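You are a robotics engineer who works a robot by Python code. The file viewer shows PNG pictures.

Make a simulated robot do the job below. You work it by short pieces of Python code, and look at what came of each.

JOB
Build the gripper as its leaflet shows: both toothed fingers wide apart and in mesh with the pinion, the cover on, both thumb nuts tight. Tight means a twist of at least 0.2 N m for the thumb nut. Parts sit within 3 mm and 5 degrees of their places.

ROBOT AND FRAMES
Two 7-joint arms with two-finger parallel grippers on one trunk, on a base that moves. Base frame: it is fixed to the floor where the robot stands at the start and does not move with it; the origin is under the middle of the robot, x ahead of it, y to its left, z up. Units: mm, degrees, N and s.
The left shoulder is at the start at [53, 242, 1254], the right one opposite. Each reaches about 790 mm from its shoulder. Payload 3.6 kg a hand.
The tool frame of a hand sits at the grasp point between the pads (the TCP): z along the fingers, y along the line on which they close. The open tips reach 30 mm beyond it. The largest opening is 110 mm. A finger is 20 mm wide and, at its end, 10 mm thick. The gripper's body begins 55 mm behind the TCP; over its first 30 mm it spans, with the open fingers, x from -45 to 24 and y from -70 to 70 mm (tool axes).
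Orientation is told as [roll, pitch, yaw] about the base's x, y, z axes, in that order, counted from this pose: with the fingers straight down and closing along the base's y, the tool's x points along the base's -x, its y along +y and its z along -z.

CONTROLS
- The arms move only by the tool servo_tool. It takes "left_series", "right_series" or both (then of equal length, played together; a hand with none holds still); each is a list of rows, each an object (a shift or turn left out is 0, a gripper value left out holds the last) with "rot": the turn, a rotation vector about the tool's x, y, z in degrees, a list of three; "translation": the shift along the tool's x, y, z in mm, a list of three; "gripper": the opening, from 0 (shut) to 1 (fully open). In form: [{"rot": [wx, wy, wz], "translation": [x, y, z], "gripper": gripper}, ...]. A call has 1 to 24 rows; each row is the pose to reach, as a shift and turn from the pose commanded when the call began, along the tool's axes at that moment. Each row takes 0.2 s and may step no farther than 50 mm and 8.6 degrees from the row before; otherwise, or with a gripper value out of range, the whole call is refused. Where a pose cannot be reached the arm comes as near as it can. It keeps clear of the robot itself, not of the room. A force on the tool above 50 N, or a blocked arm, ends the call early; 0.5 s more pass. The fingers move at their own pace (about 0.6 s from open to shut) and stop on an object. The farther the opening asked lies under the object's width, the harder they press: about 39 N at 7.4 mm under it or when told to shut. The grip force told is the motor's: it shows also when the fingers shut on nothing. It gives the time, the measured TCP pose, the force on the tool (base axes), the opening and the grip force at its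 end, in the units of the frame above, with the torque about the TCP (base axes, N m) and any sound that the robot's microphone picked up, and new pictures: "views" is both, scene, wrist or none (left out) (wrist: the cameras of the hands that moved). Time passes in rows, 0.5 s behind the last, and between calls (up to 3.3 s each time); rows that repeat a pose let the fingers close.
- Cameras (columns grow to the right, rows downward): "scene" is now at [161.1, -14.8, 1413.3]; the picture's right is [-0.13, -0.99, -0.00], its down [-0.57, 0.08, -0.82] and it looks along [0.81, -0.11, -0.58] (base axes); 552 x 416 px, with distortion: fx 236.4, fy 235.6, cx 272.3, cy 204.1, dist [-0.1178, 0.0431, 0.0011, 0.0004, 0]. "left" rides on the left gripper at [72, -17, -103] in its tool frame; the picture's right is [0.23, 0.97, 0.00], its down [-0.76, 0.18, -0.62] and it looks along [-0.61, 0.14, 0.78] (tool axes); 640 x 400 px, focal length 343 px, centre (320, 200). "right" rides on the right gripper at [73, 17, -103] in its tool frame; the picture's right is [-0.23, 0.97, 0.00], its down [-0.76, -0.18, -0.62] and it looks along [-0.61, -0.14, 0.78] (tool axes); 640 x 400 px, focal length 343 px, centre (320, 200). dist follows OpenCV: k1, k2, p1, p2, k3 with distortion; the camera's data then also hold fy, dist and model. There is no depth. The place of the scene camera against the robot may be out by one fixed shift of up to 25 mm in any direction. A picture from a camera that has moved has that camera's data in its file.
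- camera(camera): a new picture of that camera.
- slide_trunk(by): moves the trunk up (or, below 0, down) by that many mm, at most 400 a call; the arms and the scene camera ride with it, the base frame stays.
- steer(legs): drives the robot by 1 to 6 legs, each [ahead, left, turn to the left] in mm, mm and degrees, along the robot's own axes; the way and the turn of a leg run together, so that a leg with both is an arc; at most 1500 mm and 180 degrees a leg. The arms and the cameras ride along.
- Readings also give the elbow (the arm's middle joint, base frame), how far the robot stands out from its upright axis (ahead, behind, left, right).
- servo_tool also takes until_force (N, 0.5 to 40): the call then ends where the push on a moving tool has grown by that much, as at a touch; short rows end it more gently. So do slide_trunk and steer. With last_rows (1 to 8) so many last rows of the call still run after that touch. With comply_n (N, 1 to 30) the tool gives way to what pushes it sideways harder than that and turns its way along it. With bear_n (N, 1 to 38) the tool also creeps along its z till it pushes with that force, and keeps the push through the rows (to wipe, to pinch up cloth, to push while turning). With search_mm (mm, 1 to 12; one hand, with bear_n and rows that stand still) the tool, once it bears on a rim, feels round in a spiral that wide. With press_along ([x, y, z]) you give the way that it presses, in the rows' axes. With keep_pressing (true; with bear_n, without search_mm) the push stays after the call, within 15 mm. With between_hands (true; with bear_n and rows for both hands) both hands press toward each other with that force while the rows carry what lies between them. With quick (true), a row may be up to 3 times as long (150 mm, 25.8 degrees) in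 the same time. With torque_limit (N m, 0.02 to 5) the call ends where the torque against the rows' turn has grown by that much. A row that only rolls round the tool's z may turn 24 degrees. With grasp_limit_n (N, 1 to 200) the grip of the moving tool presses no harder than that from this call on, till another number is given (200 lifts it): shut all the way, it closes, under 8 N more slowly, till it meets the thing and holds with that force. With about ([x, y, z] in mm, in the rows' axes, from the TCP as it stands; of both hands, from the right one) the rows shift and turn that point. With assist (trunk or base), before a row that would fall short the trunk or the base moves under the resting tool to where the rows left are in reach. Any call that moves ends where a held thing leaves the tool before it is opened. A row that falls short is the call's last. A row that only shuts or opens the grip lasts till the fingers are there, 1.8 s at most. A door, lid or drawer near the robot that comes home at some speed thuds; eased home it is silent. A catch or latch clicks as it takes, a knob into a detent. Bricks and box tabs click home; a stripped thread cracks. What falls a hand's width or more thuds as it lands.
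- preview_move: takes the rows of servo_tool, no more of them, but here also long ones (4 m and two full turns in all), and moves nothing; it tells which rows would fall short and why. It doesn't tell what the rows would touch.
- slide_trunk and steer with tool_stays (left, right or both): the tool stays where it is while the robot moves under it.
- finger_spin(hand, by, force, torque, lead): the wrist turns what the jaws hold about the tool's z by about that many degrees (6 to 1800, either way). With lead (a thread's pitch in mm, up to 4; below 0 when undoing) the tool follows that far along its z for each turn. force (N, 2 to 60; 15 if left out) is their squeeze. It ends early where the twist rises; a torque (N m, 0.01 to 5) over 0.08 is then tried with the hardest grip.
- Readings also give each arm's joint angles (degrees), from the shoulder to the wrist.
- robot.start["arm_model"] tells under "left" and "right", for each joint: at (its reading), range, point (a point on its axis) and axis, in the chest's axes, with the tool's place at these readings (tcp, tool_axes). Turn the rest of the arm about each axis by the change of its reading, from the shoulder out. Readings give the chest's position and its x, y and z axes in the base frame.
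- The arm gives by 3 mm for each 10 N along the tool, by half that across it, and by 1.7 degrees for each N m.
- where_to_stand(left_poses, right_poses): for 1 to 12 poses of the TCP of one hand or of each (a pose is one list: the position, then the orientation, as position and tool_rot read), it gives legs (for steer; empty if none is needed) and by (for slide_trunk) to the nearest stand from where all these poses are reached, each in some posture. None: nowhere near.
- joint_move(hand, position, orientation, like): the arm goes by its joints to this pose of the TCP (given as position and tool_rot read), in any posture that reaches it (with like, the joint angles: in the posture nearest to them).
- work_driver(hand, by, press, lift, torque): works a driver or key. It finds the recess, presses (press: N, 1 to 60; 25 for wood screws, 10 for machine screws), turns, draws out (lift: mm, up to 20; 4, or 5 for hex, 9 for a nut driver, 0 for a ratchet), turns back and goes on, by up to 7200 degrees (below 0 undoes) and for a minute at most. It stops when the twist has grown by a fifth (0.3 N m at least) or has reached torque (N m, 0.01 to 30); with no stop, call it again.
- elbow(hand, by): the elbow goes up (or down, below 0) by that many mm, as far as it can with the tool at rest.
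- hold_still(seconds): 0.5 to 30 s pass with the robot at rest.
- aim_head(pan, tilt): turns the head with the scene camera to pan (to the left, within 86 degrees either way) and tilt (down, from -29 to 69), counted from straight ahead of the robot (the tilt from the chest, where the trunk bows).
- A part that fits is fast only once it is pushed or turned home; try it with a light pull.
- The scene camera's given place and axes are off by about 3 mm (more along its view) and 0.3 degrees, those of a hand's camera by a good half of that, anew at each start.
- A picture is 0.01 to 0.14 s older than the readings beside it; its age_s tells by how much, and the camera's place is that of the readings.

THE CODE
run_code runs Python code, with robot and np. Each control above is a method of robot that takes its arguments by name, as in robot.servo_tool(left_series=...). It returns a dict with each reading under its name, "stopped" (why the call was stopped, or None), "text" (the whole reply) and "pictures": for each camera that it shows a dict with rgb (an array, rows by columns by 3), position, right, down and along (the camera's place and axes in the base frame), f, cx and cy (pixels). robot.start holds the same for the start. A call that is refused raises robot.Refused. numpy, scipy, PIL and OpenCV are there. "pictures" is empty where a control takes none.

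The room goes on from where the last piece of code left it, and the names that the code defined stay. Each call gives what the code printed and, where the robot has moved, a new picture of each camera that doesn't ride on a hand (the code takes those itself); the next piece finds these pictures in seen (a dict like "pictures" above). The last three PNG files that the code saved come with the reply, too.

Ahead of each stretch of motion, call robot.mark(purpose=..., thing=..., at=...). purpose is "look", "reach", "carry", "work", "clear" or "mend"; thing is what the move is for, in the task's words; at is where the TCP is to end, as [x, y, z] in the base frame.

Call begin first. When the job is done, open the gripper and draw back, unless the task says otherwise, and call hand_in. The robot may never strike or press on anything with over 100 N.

Request:
begin()

```text
The code runs in /workdir/runs/start0.
time: 0.0
left_position: [392.7, 123.8, 1204.5]
left_tool_rot: [0.0, -0.1, 0.1]
left_wrist_force: [0.3, -0.1, 0.2]
left_torque: [0.03, 0.0, 0.02]
left_grip_width: 110.1
left_grip_force: 0.0
left_joint angles: [121.8, 35.1, -94.6, 111.7, -102.7, 112.3, -140.4]
left_elbow: [298.2, 397.2, 1373.4]
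right_position: [381.9, -561.5, 1197.0]
right_tool_rot: [0.0, 0.0, -0.1]
right_wrist_force: [0.1, -0.1, -1.2]
right_torque: [-0.02, 0.01, 0.01]
right_grip_width: 109.9
right_grip_force: 0.1
right_joint angles: [-7.3, 104.2, 22.0, 86.3, -119.7, 123.8, 138.6]
right_elbow: [99.8, -542.8, 1335.5]
trunk travel left (down, up): [-369.0, 394.0]
robot x, y, heading: [-0.8, -1.5, -0.2]
stands out: [451.0, 270.0, 459.0, 632.0]
chest position: [32.4, 1.1, 1255.5]
chest axes: [[0.9957, 0.0, -0.0932], [0.0, 1.0, 0.0002], [0.0932, -0.0002, 0.9957]]
head pan, tilt: [-7.7, 35.2]
at 0 s; pictures: scene
```

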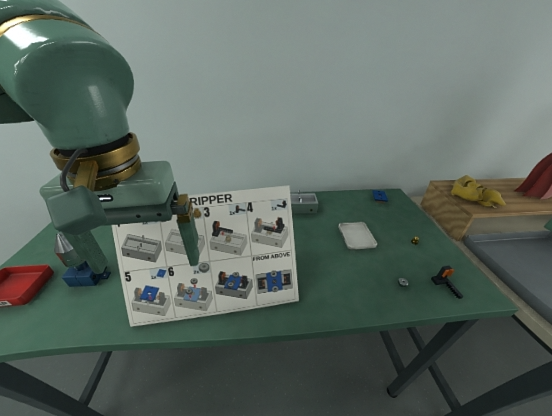

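```python
from PIL import Image
import cv2
def save(p,name,s=1,crop=None):
    im=Image.fromarray(np.asarray(p['rgb']).astype(np.uint8))
    if crop: im=im.crop(crop)
    if s!=1: im=im.resize((int(im.width*s),int(im.height*s)),Image.LANCZOS)
    im.save(name)
print(robot.start.keys())
print(robot.start['arm_model'])
P={}
for c in ['scene','left','right']:
    r=robot.camera(camera=c)
    P[c]=r['pictures'][c]
    print({k:v for k,v in P[c].items() if k!='rgb'})
save(P['scene'],'s.png',3)
save(P['left'],'l.png',2)
save(P['right'],'r.png',2)
```

```text
dict_keys(['stopped', 'text', 'time', 'left_position', 'left_tool_rot', 'left_wrist_force', 'left_torque', 'left_grip_width', 'left_grip_force', 'left_joint angles', 'left_elbow', 'right_position', 'right_tool_rot', 'right_wrist_force', 'right_torque', 'right_grip_width', 'right_grip_force', 'right_joint angles', 'right_elbow', 'trunk travel left (down, up)', 'robot x, y, heading', 'stands out', 'chest position', 'chest axes', 'head pan, tilt', 'pictures', 'arm_model'])
{'left': {'at': [121.82, 35.12, -94.62, 111.75, -102.66, 112.31, -140.39], 'range': [[-66.0, 170.0], [-23.0, 147.0], [-147.0, 147.0], [2.0, 144.0], [-164.0, 164.0], [-164.0, 164.0], [-172.0, 172.0]], 'point': [[19.5, 173.9, 0.2], [19.5, 241.9, 0.2], [84.5, 295.8, 40.6], [251.7, 397.7, 141.6], [297.9, 315.0, 161.2], [343.8, 125.0, 172.5], [348.9, 124.9, 117.7]], 'axis': [[0.0, -1.0, 0.0002], [-0.5276, 0.0001, 0.8495], [-0.6948, -0.5754, -0.4314], [0.4865, 0.0657, -0.8712], [-0.2345, 0.9704, -0.0577], [0.5015, 0.6692, 0.5483], [-0.0929, 0.0012, 0.9957]], 'slides': [False, False, False, False, False, False, False], 'tcp': [361.4, 124.7, -16.7], 'tool_axes': [[-0.9957, -0.0028, -0.0929], [-0.0027, 1.0, -0.0015], [0.0929, -0.0012, -0.9957]]}, 'right': {'at': [-7.28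, 104.21, 22.03, 86.27, -119.69, 123.83, 138.63], 'range': [[-66.0, 170.0], [-23.0, 147.0], [-147.0, 147.0], [2.0, 144.0], [-164.0, 164.0], [-164.0, 164.0], [-172.0, 172.0]], 'point': [[19.5, -173.5, 0.3], [19.5, -241.5, 0.3], [22.4, -332.2, 23.1], [57.3, -541.3, 83.4], [145.3, -567.0, 113.9], [334.4, -561.3, 164.6], [339.6, -561.3, 109.8]], 'axis': [[0.0, -1.0, 0.0002], [-0.992, 0.0, 0.1264], [0.031, -0.9694, 0.2437], [-0.2585, 0.2278, 0.9388], [0.9655, 0.0289, 0.2589], [0.6177, 0.649, -0.4441], [0.0937, 0.0002, -0.9956]], 'slides': [False, False, False, False, False, False, False], 'tcp': [352.2, -561.3, -24.6], 'tool_axes': [[-0.9956, 0.0017, -0.0937], [0.0017, 1.0, 0.0003], [0.0937, 0.0002, -0.9956]]}}
{'position': array([ 161.1,  -14.8, 1413.3]), 'right': array([-1.344e-01, -9.909e-01, -1.000e-04]), 'down': array([-0.5712,  0.0776, -0.8171]), 'along': array([ 0.8097, -0.1097, -0.5765]), 'f': 236.4, 'cx': 272.3, 'cy': 204.1, 'fy': 235.6, 'dist': array([-0.1178,  0.0431,  0.0011,  0.0004,  0.    ]), 'model': 'radial', 'age_s': 0.044}
{'position': array([ 321.2,  107. , 1307.6]), 'right': array([-2.298e-01,  9.732e-01,  9.000e-04]), 'down': array([0.7621, 0.1795, 0.622 ]), 'along': array([ 0.6052,  0.1436, -0.783 ]), 'f': 342.9, 'cx': 320.0, 'cy': 200.0, 'age_s': 0.033}
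{'position': array([ 311.3, -546.7, 1300.2]), 'right': array([ 2.280e-01,  9.737e-01, -2.000e-04]), 'down': array([ 0.7616, -0.1783,  0.623 ]), 'along': array([ 0.6066, -0.1422, -0.7822]), 'f': 342.9, 'cx': 320.0, 'cy': 200.0, 'age_s': 0.021}
at 0 s; pictures: s.png, l.png, r.png
```

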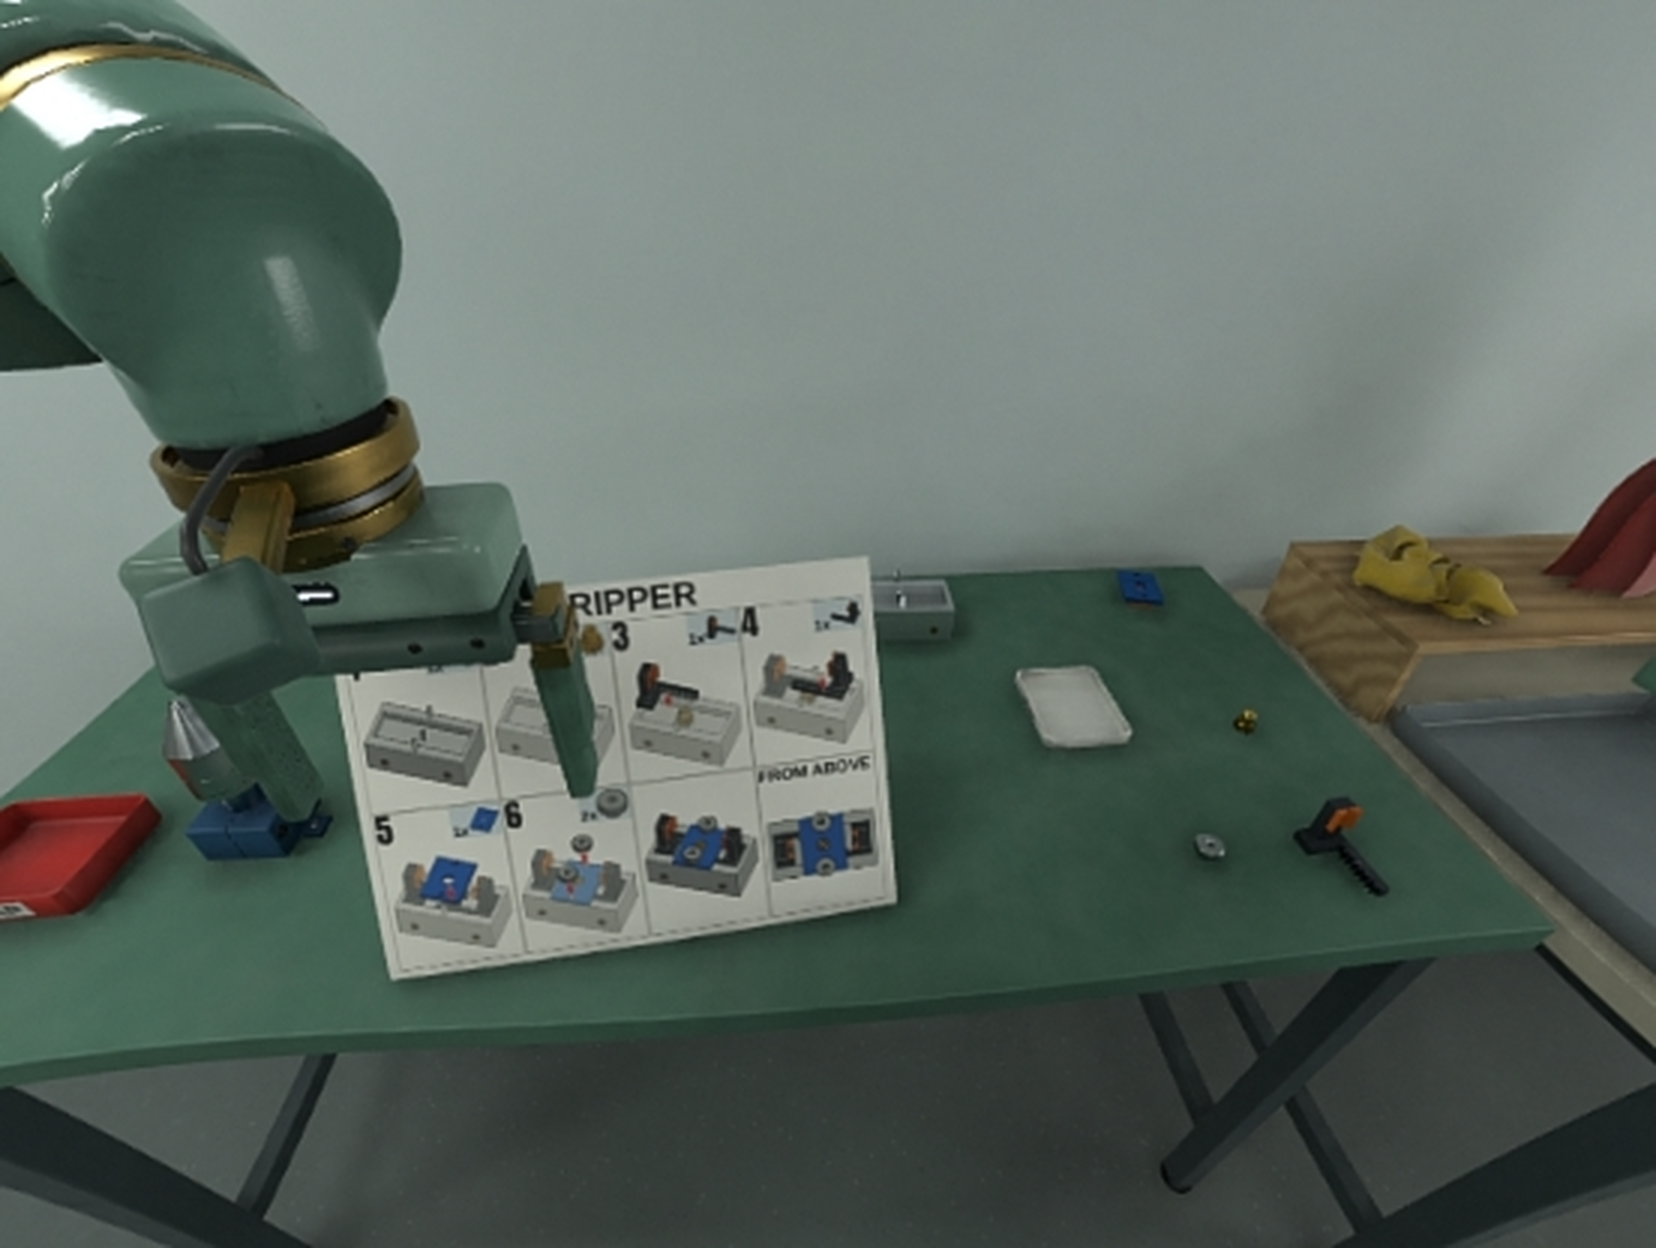

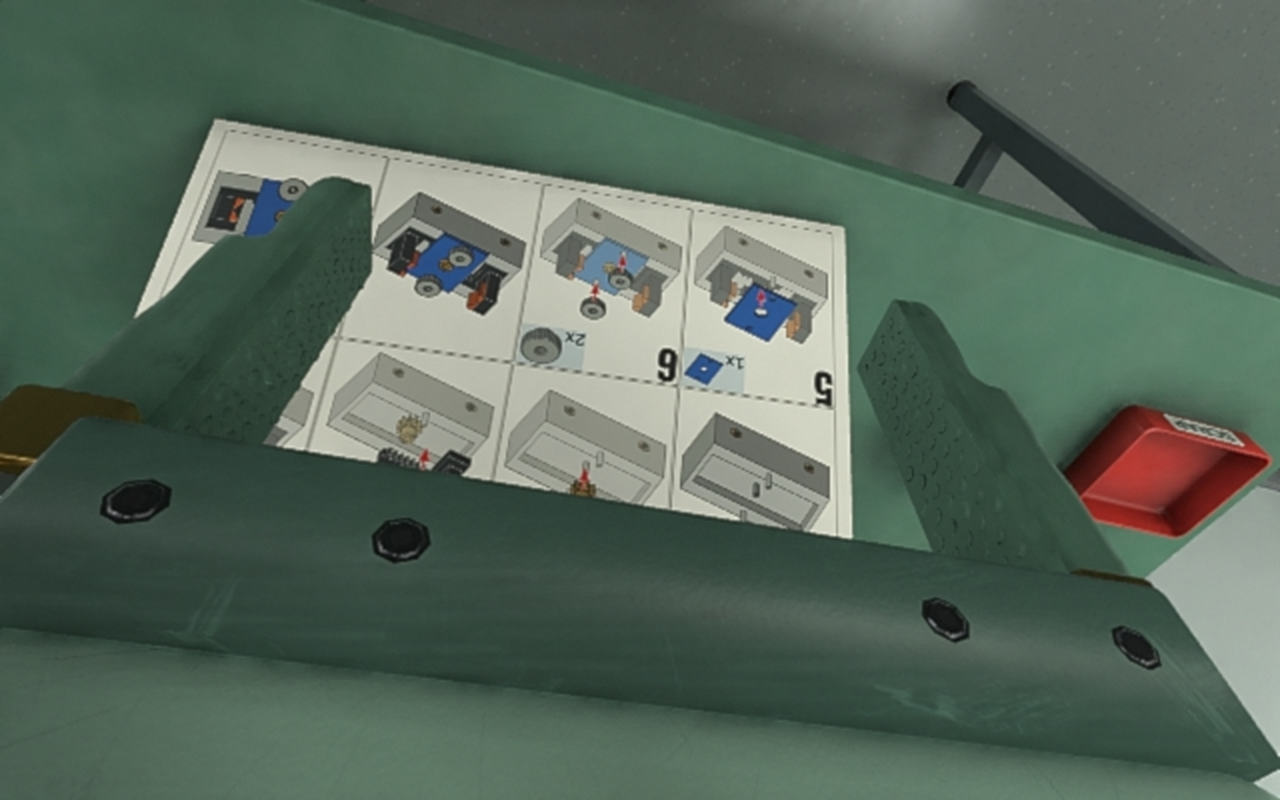

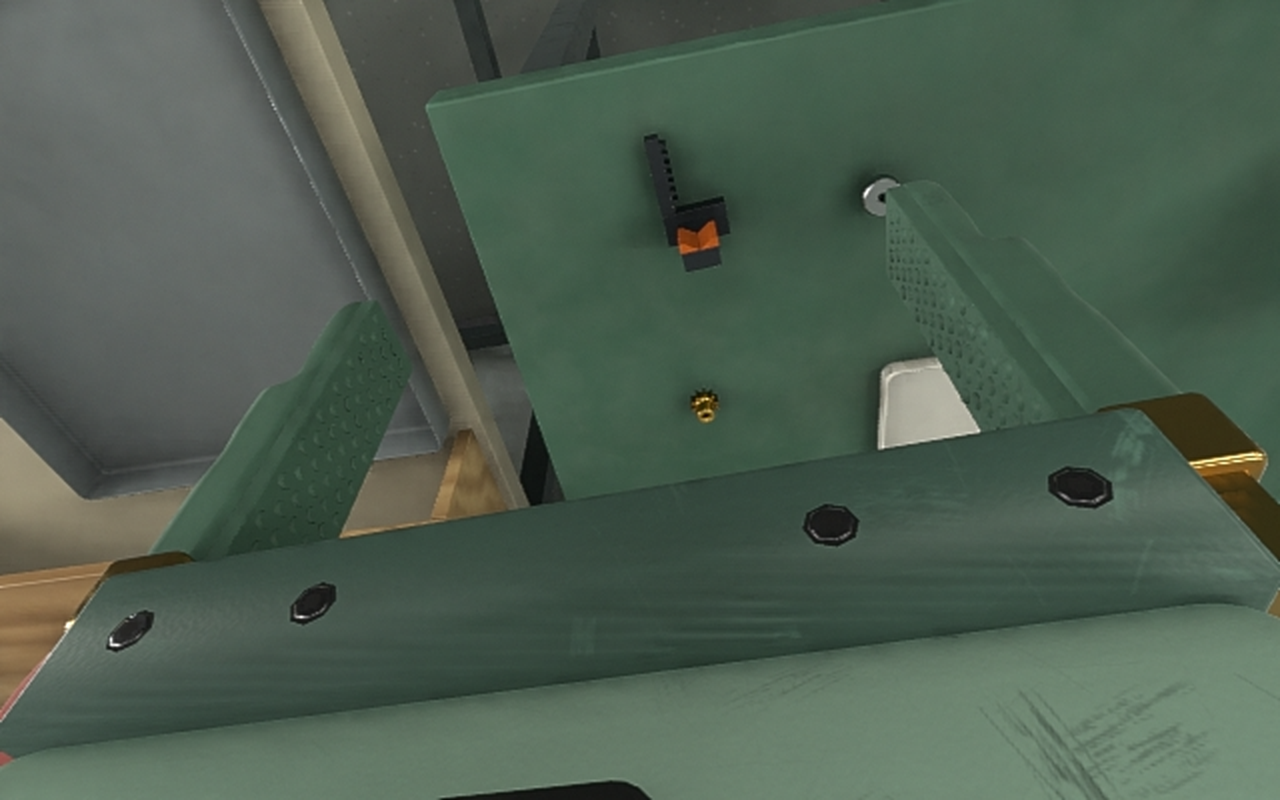

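```python
def shot(c,n=6):
    ims=[]
    for i in range(n):
        p=robot.camera(camera=c)['pictures'][c]
        ims.append(p['rgb'].astype(np.float32))
    p=dict(p); p['rgb']=np.clip(np.mean(ims,0),0,255).round().astype(np.uint8)
    return p
S0=shot('scene');L0=shot('left');R0=shot('right')
save(S0,'s.png',8,(110,180,330,330))
im=Image.fromarray(L0['rgb']).crop((60,50,440,280)).rotate(180).resize((380*4,230*4),Image.LANCZOS);im.save('l.png')
save(R0,'r.png',6,(290,50,480,230))
print(robot.camera(camera='scene')['text'])
```

```text
taken
at 0 s; pictures: s.png, l.png, r.png
```

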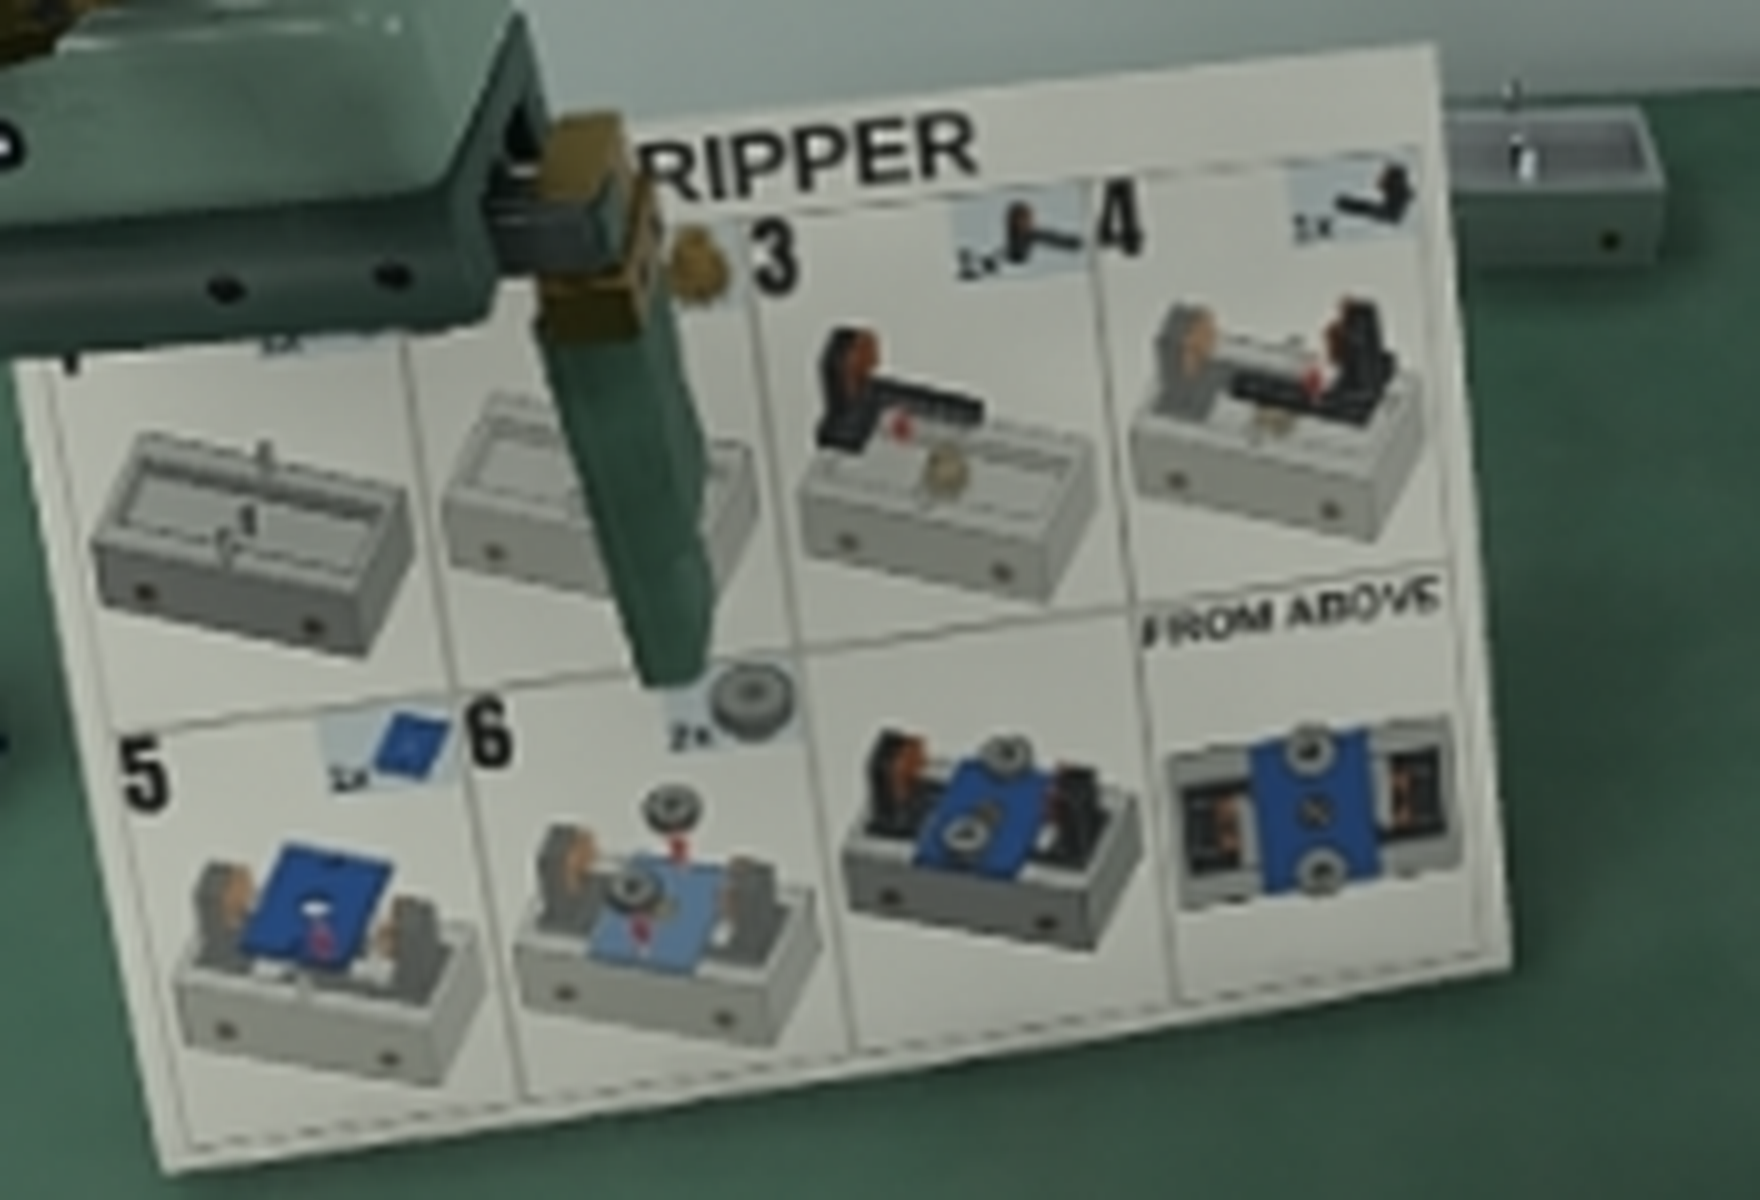

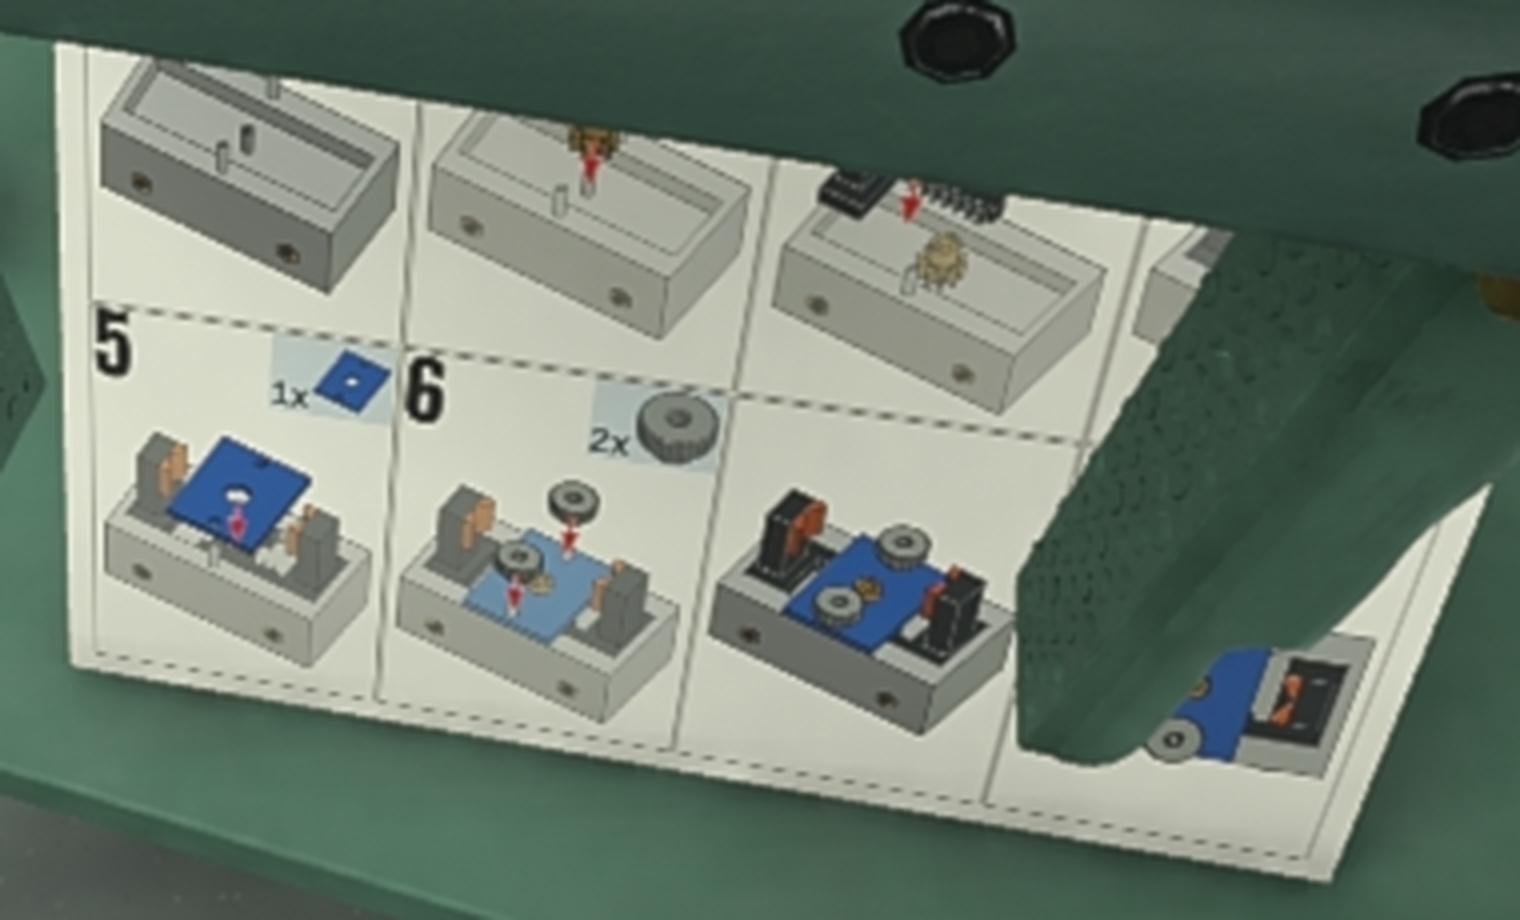

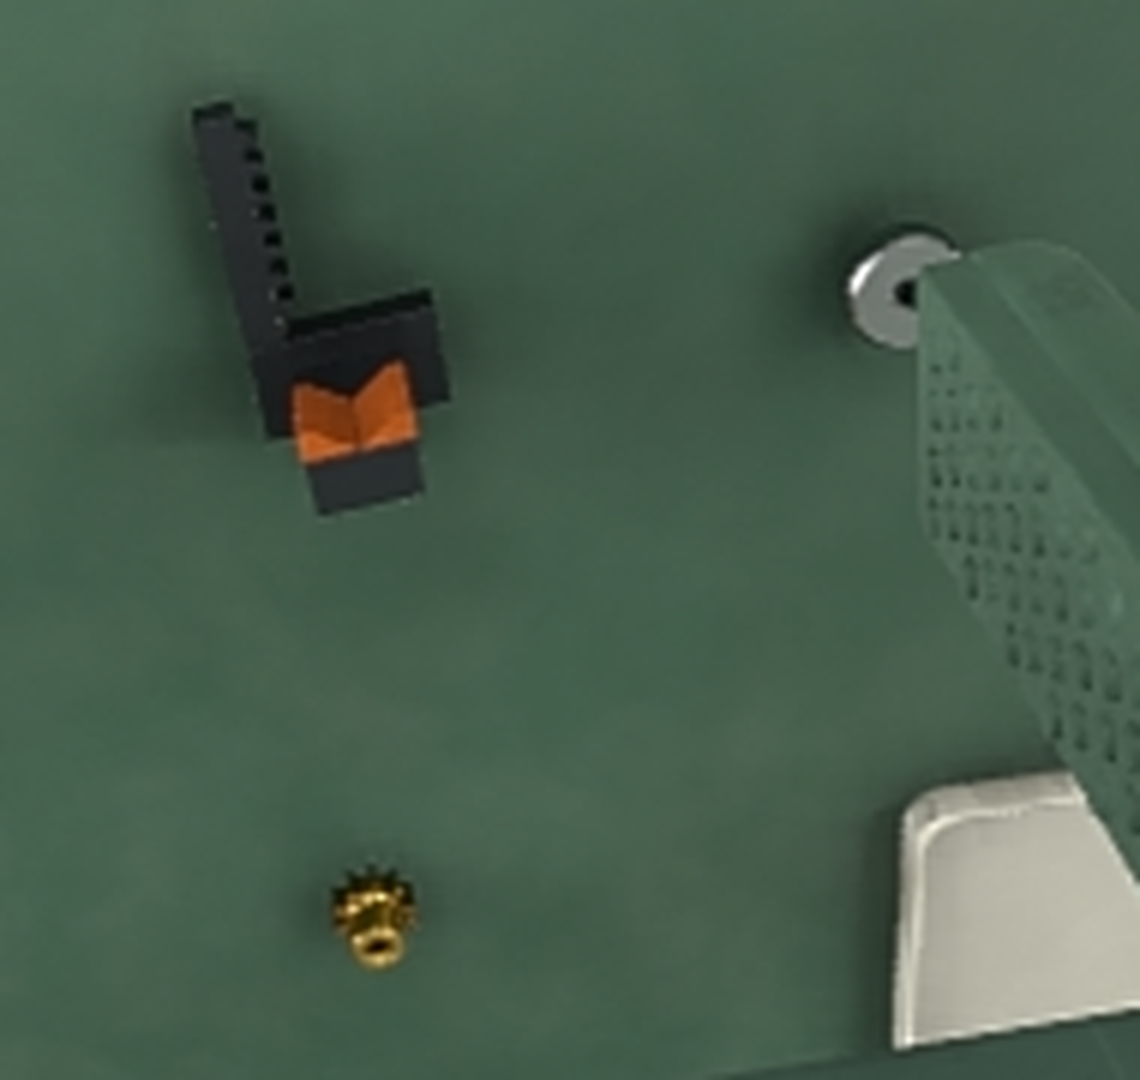

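```python
from scipy.spatial.transform import Rotation as Rot
def ray(p,u,v):
    if 'dist' in p:
        K=np.array([[p['f'],0,p['cx']],[0,p['fy'],p['cy']],[0,0,1]])
        x,y=cv2.undistortPointsIter(np.array([[[u,v]]],float),K,np.array(p['dist'],float),None,None,(3,100,1e-9))[0,0]
    else:
        x=(u-p['cx'])/p['f'];y=(v-p['cy'])/p['f']
    d=x*np.array(p['right'])+y*np.array(p['down'])+np.array(p['along'])
    return np.array(p['position'],float),d/np.linalg.norm(d)
def onz(p,u,v,z):
    o,d=ray(p,u,v);return o+d*(z-o[2])/d[2]
def proj(p,X):
    X=np.atleast_2d(X)-np.array(p['position'])
    c=np.stack([X@p['right'],X@p['down'],X@p['along']],1)
    if 'dist' in p:
        K=np.array([[p['f'],0,p['cx']],[0,p['fy'],p['cy']],[0,0,1]])
        return cv2.projectPoints(c,np.zeros(3),np.zeros(3),K,np.array(p['dist'],float))[0][:,0]
    return np.stack([p['cx']+p['f']*c[:,0]/c[:,2],p['cy']+p['f']*c[:,1]/c[:,2]],1)
def tri(*obs):
    A=np.zeros((3,3));b=np.zeros(3);rs=[ray(*o) for o in obs]
    for o,d in rs:
        M=np.eye(3)-np.outer(d,d);A+=M;b+=M@o
    X=np.linalg.solve(A,b)
    return X,[round(float(np.linalg.norm(np.cross(X-o,d))),1) for o,d in rs]
np.set_printoptions(precision=2,suppress=True)
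print('corner',tri((S0,517.3,310),(R0,213.5,52.5)))
print('pinion',tri((S0,415.3,240.5),(R0,352.5,203)))
print('nut',tri((S0,403.3,281.3),(R0,441,98.7)))
print('leaf BL',tri((S0,130.3,326.3),(L0,422,113.5)))
print('leaf BR',tri((S0,299,301),(L0,107.5,60)))
save(S0,'s.png',6,(280,175,530,320))
save(S0,'s2.png',8,(0,200,140,320))
```

```text
corner (array([ 393.34, -708.42,  842.97]), [8.7, 8.7])
pinion (array([ 657.55, -575.52,  867.17]), [6.0, 6.0])
nut (array([ 510.64, -434.72,  868.04]), [6.6, 6.6])
leaf BL (array([499.53, 312.01, 817.08]), [3.0, 3.0])
leaf BR (array([ 522.13, -139.97,  821.53]), [3.7, 3.7])
at 0 s; pictures: s.png, s2.png
```

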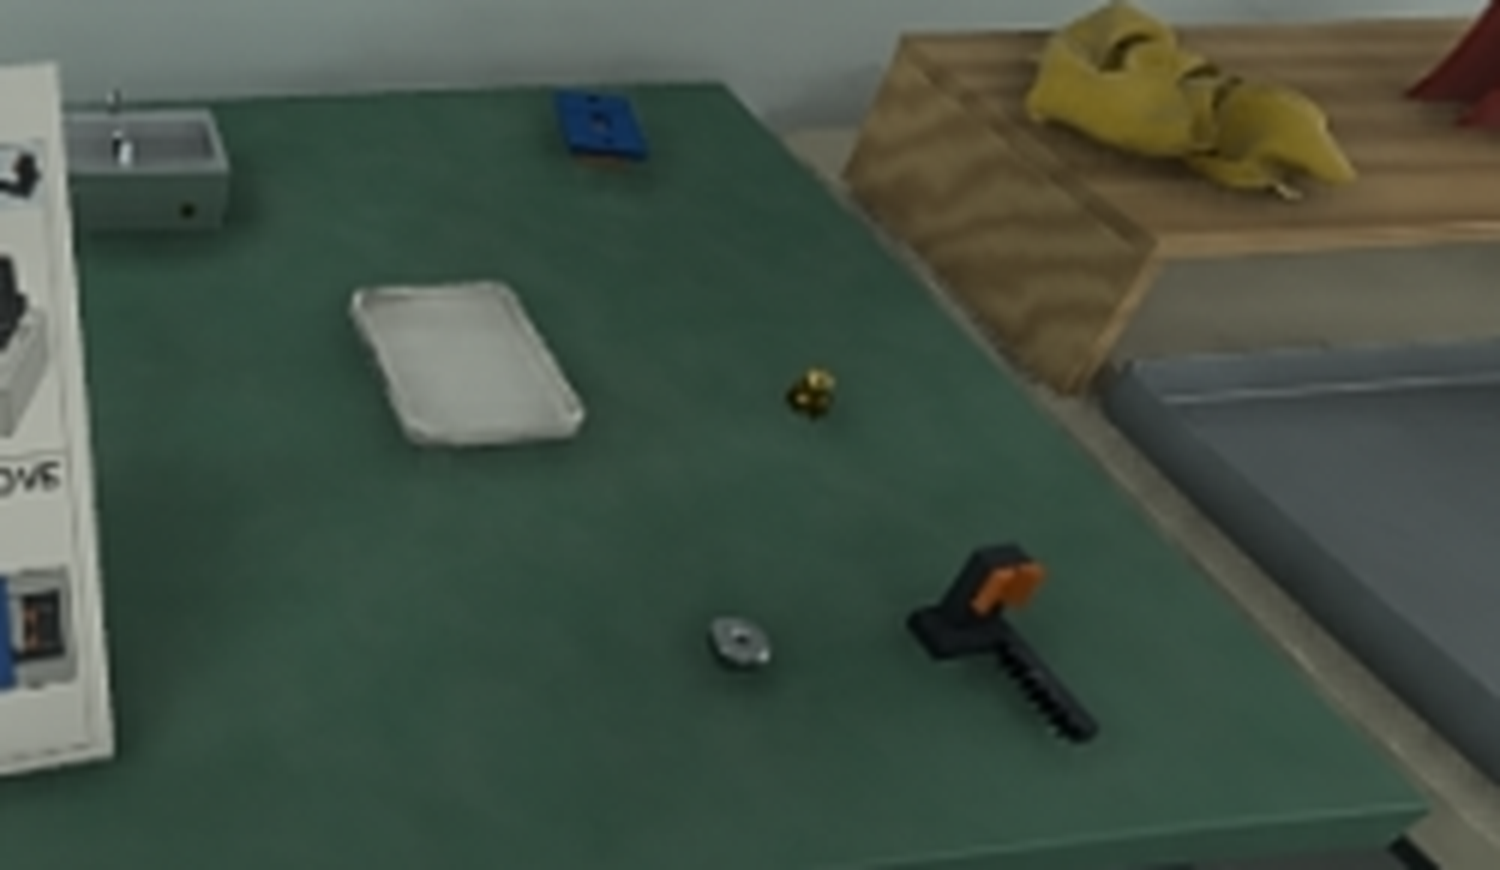

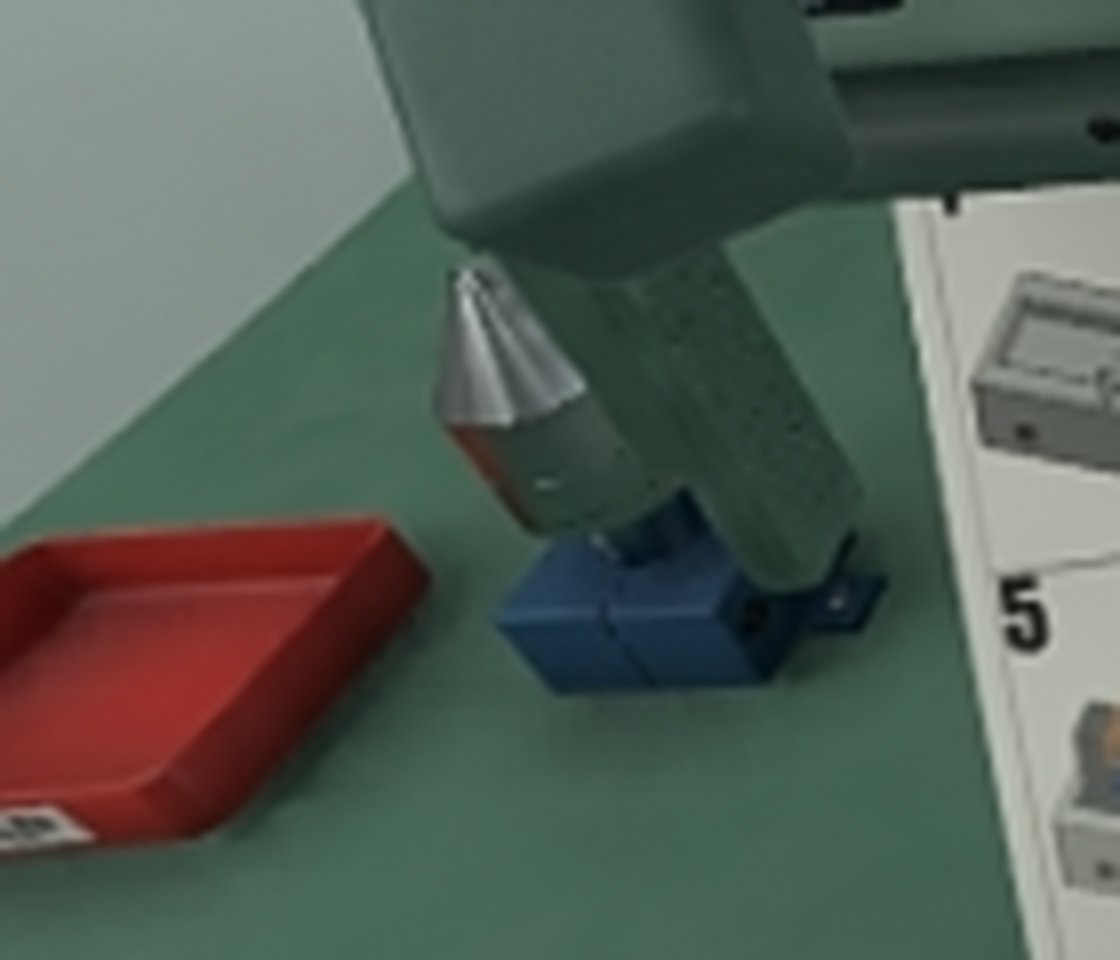

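```python
def Rtool(rot):
    return Rot.from_euler('xyz',rot,degrees=True).as_matrix()@np.diag([-1.,1,-1])
st=robot.start
Rl=Rtool(st['left_tool_rot']);pl=np.array(st['left_position'])
pts=[pl+Rl@np.array([x,y,30]) for y in(-65,-55,55,65) for x in (-10,10)]
uv=proj(S0,np.array(pts));print(uv)
im=cv2.resize(S0['rgb'][170:300,50:230],None,fx=8,fy=8,interpolation=cv2.INTER_CUBIC)
for u,v in uv: cv2.circle(im,(int((u-50+.5)*8),int((v-170+.5)*8)),4,(255,0,0),-1)
Image.fromarray(im).save('s.png')
uv=proj(L0,np.array(pts));print(uv)
im=cv2.resize(L0['rgb'],None,fx=3,fy=3,interpolation=cv2.INTER_CUBIC)
for u,v in uv: cv2.circle(im,(int((u)*3),int((v)*3)),4,(255,0,0),-1)
Image.fromarray(im).save('l.png')
for n,(u,v),z in [('housing',(300,198.5),900),('cover',(380,195.7),865),('tray',(357.5,235),855),('far corner',(400.5,189),850),('leaf TR',(289.5,185.5),1050)]:
    print(n,onz(S0,u,v,z))
print(Rl.T@(L0['position']-pl), Rtool(st['right_tool_rot']).T@(R0['position']-np.array(st['right_position'])))
```

```text
[[196.92 248.85]
 [195.23 259.63]
 [189.75 249.46]
 [187.71 260.28]
 [111.46 255.83]
 [105.53 267.  ]
 [104.37 256.4 ]
 [ 98.07 267.61]]
[[166.26 131.78]
 [164.08  86.76]
 [190.28 136.56]
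 [190.25  92.44]
 [426.87 183.66]
 [445.69 147.85]
 [446.15 187.49]
 [466.32 152.32]]
housing [ 905.22 -224.75  900.  ]
cover [ 931.62 -591.41  865.  ]
tray [ 718.64 -391.45  855.  ]
far corner [ 994.45 -738.05  850.  ]
leaf TR [ 760.87 -148.25 1050.  ]
[  71.35  -16.68 -103.22] [  70.63   14.68 -103.2 ]
at 0 s; pictures: s.png, l.png
```

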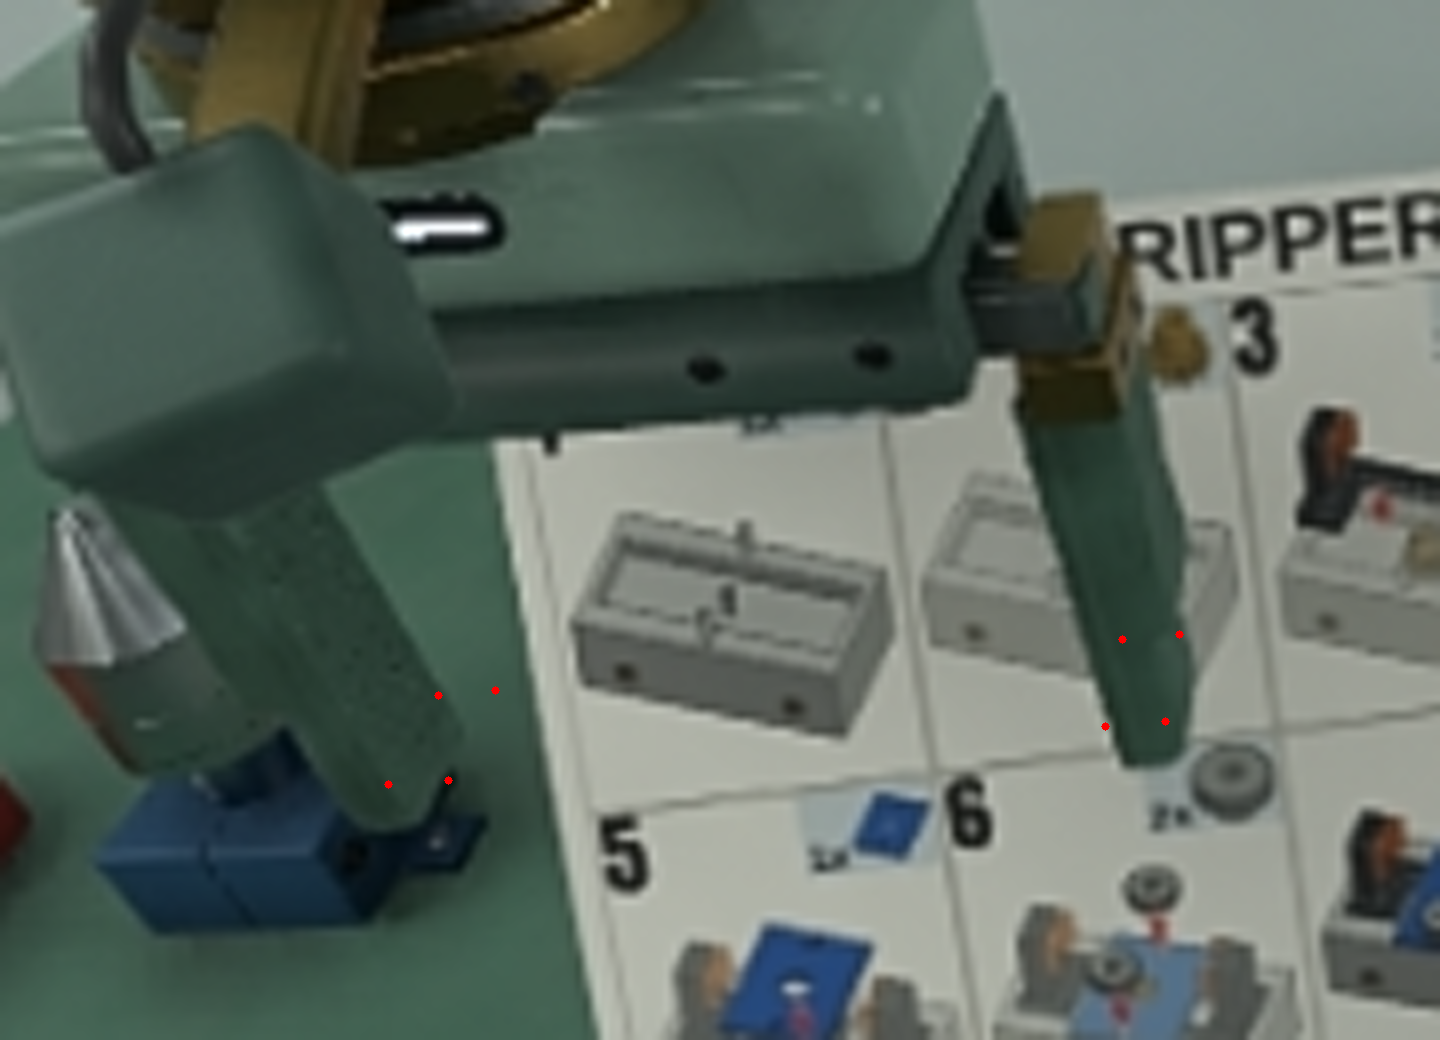

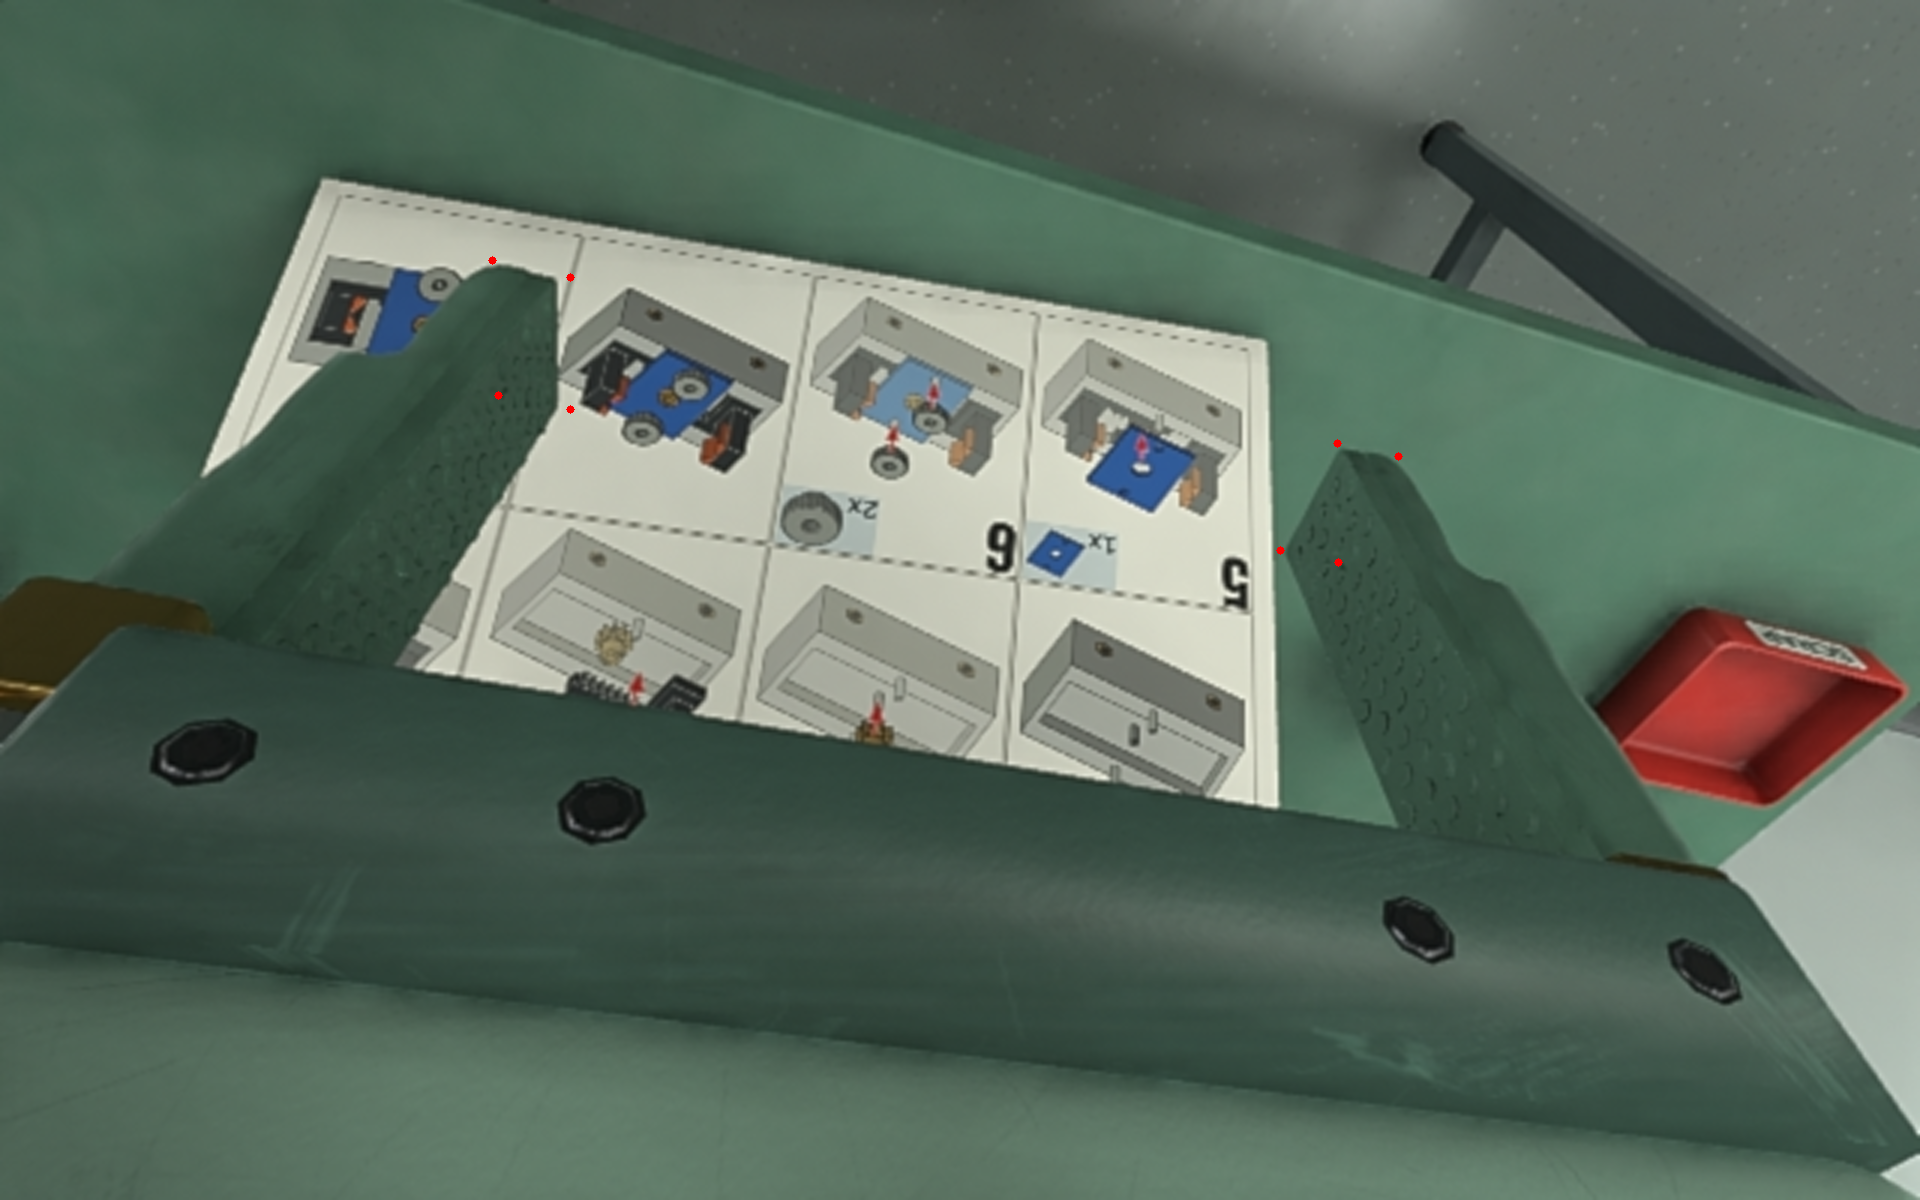

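```python
from scipy.optimize import least_squares
obs_f=[((10,-60,30),(1152/8+50,766/8+170)),((10,60,30),(392/8+50,832/8+170))]
pairs=[((517.8,309.5),R0,(213.5,52.5)),((416.5,238),R0,(353,207.7)),((403.7,281.3),R0,(441.5,98.7)),((130.3,326.5),L0,(422.3,113.3)),((299,301),L0,(107.5,59.5)),((462.5,297.3),R0,(322,68.5))]
def shifted(p,s):
    q=dict(p);q['position']=np.array(p['position'])+s;return q
def res(s):
    q=shifted(S0,s);r=[]
    for t,uv in obs_f: r+=list((proj(q,pl+Rl@np.array(t))[0]-uv)*1.3)
    for a,c,b in pairs:
        o1,d1=ray(q,*a);o2,d2=ray(c,*b);n=np.cross(d1,d2);n/=np.linalg.norm(n)
        r.append((o1-o2)@n/2)
    return r
o=least_squares(res,np.zeros(3));print(o.x,np.round(o.fun,1));SH=o.x
q=shifted(S0,SH)
for a,c,b in pairs: print(tri((q,*a),(c,*b)))
for n,(u,v),z in [('housing',(300,198.5),885),('cover',(380,195.7),855),('tray',(357.5,235),845),('far corner',(400.5,189),840),('near edge',(0,357),840),('near edge',(276,336),840)]:
    print(n,onz(q,u,v,z))
for z in (1000,1040,1080,1120): print(onz(q,289.5,185.5,z))
```

```text
[17.13  6.66 -6.49] [-0.1  0.7  0.   0.2  0.2 -1.3 -0.4  0.2  0.4  0.3]
(array([ 404.3 , -710.72,  831.96]), [0.2, 0.2])
(array([ 677.65, -576.64,  862.28]), [1.3, 1.3])
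(array([ 522.12, -430.06,  858.65]), [0.4, 0.4])
(array([481.18, 288.06, 870.05]), [0.2, 0.2])
(array([ 508.  , -121.92,  861.07]), [0.4, 0.4])
(array([ 452.57, -577.08,  844.36]), [0.3, 0.3])
housing [ 934.69 -221.57  885.  ]
cover [ 953.68 -588.44  855.  ]
tray [ 739.27 -387.16  845.  ]
far corner [1016.78 -735.9   840.  ]
near edge [466.82 569.89 840.  ]
near edge [435.83 -51.72 840.  ]
[ 849.83 -157.57 1000.  ]
[ 783.79 -142.88 1040.  ]
[ 717.76 -128.19 1080.  ]
[ 651.72 -113.49 1120.  ]
at 0 s; pictures: none, as the robot has not moved
```

```python
q=shifted(S0,SH)
print('foot',onz(q,392,394,0), onz(R0,255,50,0), onz(L0,479,47,0))
for z in (700,750,800): print('bench edge',onz(q,550,345,z),onz(R0,163,0,z),onz(R0,237,205,z))
poses=[[935,-222,930,0,0,0],[935,-222,930,0,0,90],[935,-222,1050,0,0,0],[955,-590,880,0,0,0],[678,-577,880,0,0,0],[522,-430,880,0,0,0],[540,-560,900,0,0,0]]
print(robot.where_to_stand(right_poses=poses)['text'])
for p in poses: print(p,robot.where_to_stand(right_poses=[p])['text'])
print(robot.where_to_stand(right_poses=poses,left_poses=[[935,-160,900,0,0,-90]])['text'])
```

```text
foot [ 440.45 -646.21    0.  ] [ 595.11 -853.39    0.  ] [516.82 741.95   0.  ]
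bench edge [ 357.81 -847.21  700.  ] [ 341.69 -800.31  700.  ] [ 748.03 -842.11  700.  ]
bench edge [ 345.11 -787.85  750.  ] [ 339.16 -779.19  750.  ] [ 711.65 -817.5   750.  ]
bench edge [ 332.41 -728.5   800.  ] [ 336.63 -758.06  800.  ] [ 675.27 -792.89  800.  ]
legs: [[300.0, -150.0, 0.0], [0.0, 0.0, 60.0]]
by: -100.0
[935, -222, 930, 0, 0, 0] legs: [[300.0, 0.0, 0.0], [0.0, 0.0, 30.0]]
by: -100.0
[935, -222, 930, 0, 0, 90] legs: [[300.0, 0.0, 0.0], [0.0, 0.0, 30.0]]
by: -100.0
[935, -222, 1050, 0, 0, 0] legs: [[375.0, 150.0, 0.0], [0.0, 0.0, 15.0]]
by: 0.0
[955, -590, 880, 0, 0, 0] legs: [[300.0, -375.0, 0.0], [0.0, 0.0, 60.0]]
by: 0.0
[678, -577, 880, 0, 0, 0] legs: [[150.0, -75.0, 0.0]]
by: -200.0
[522, -430, 880, 0, 0, 0] legs: []
by: -100.0
[540, -560, 900, 0, 0, 0] legs: [[75.0, -75.0, 0.0]]
by: -100.0
legs: None
by: None
at 0 s; pictures: scene
```

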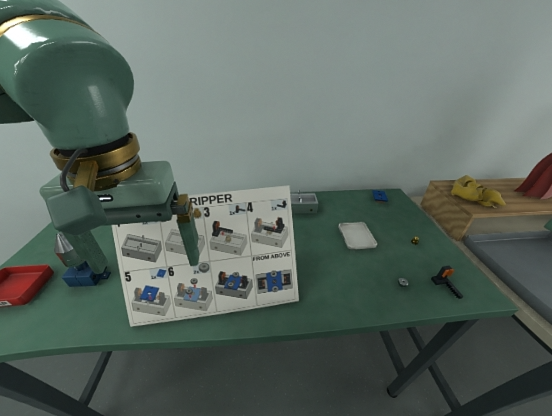

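```python
import time
for x in (750,800,850,900,950,1000,1050,1100,1200):
    t=time.time()
    print(x,robot.where_to_stand(right_poses=[[x,-240,930,0,0,0]])['text'].replace('\n',' '),round(time.time()-t,1))
for x in (800,850,900,935,1000):
    print('both',x,robot.where_to_stand(right_poses=[[x,-480,930,0,0,0]],left_poses=[[x,0,930,0,0,0]])['text'].replace('\n',' '))
```

```text
750 legs: [[150.0, 0.0, 0.0]] by: -200.0 0.3
800 legs: [[300.0, 0.0, 0.0]] by: 0.0 0.5
850 legs: [[300.0, 0.0, 0.0]] by: -100.0 0.5
900 legs: [[300.0, 0.0, 0.0], [0.0, 0.0, 15.0]] by: -100.0 0.4
950 legs: [[300.0, 0.0, 0.0], [0.0, 0.0, 30.0]] by: -100.0 0.4
1000 legs: [[300.0, -150.0, 0.0], [0.0, 0.0, 60.0]] by: 0.0 0.4
1050 legs: [[300.0, -150.0, 0.0], [0.0, 0.0, 60.0]] by: -100.0 0.3
1100 legs: [[300.0, -150.0, 0.0], [0.0, 0.0, 60.0]] by: -100.0 0.4
1200 legs: None by: None 0.3
both 800 legs: [[300.0, -150.0, 0.0]] by: 0.0
both 850 legs: [[300.0, -225.0, 0.0]] by: 0.0
both 900 legs: [[300.0, -225.0, 0.0]] by: 0.0
both 935 legs: None by: None
both 1000 legs: None by: None
at 0 s; pictures: scene
```

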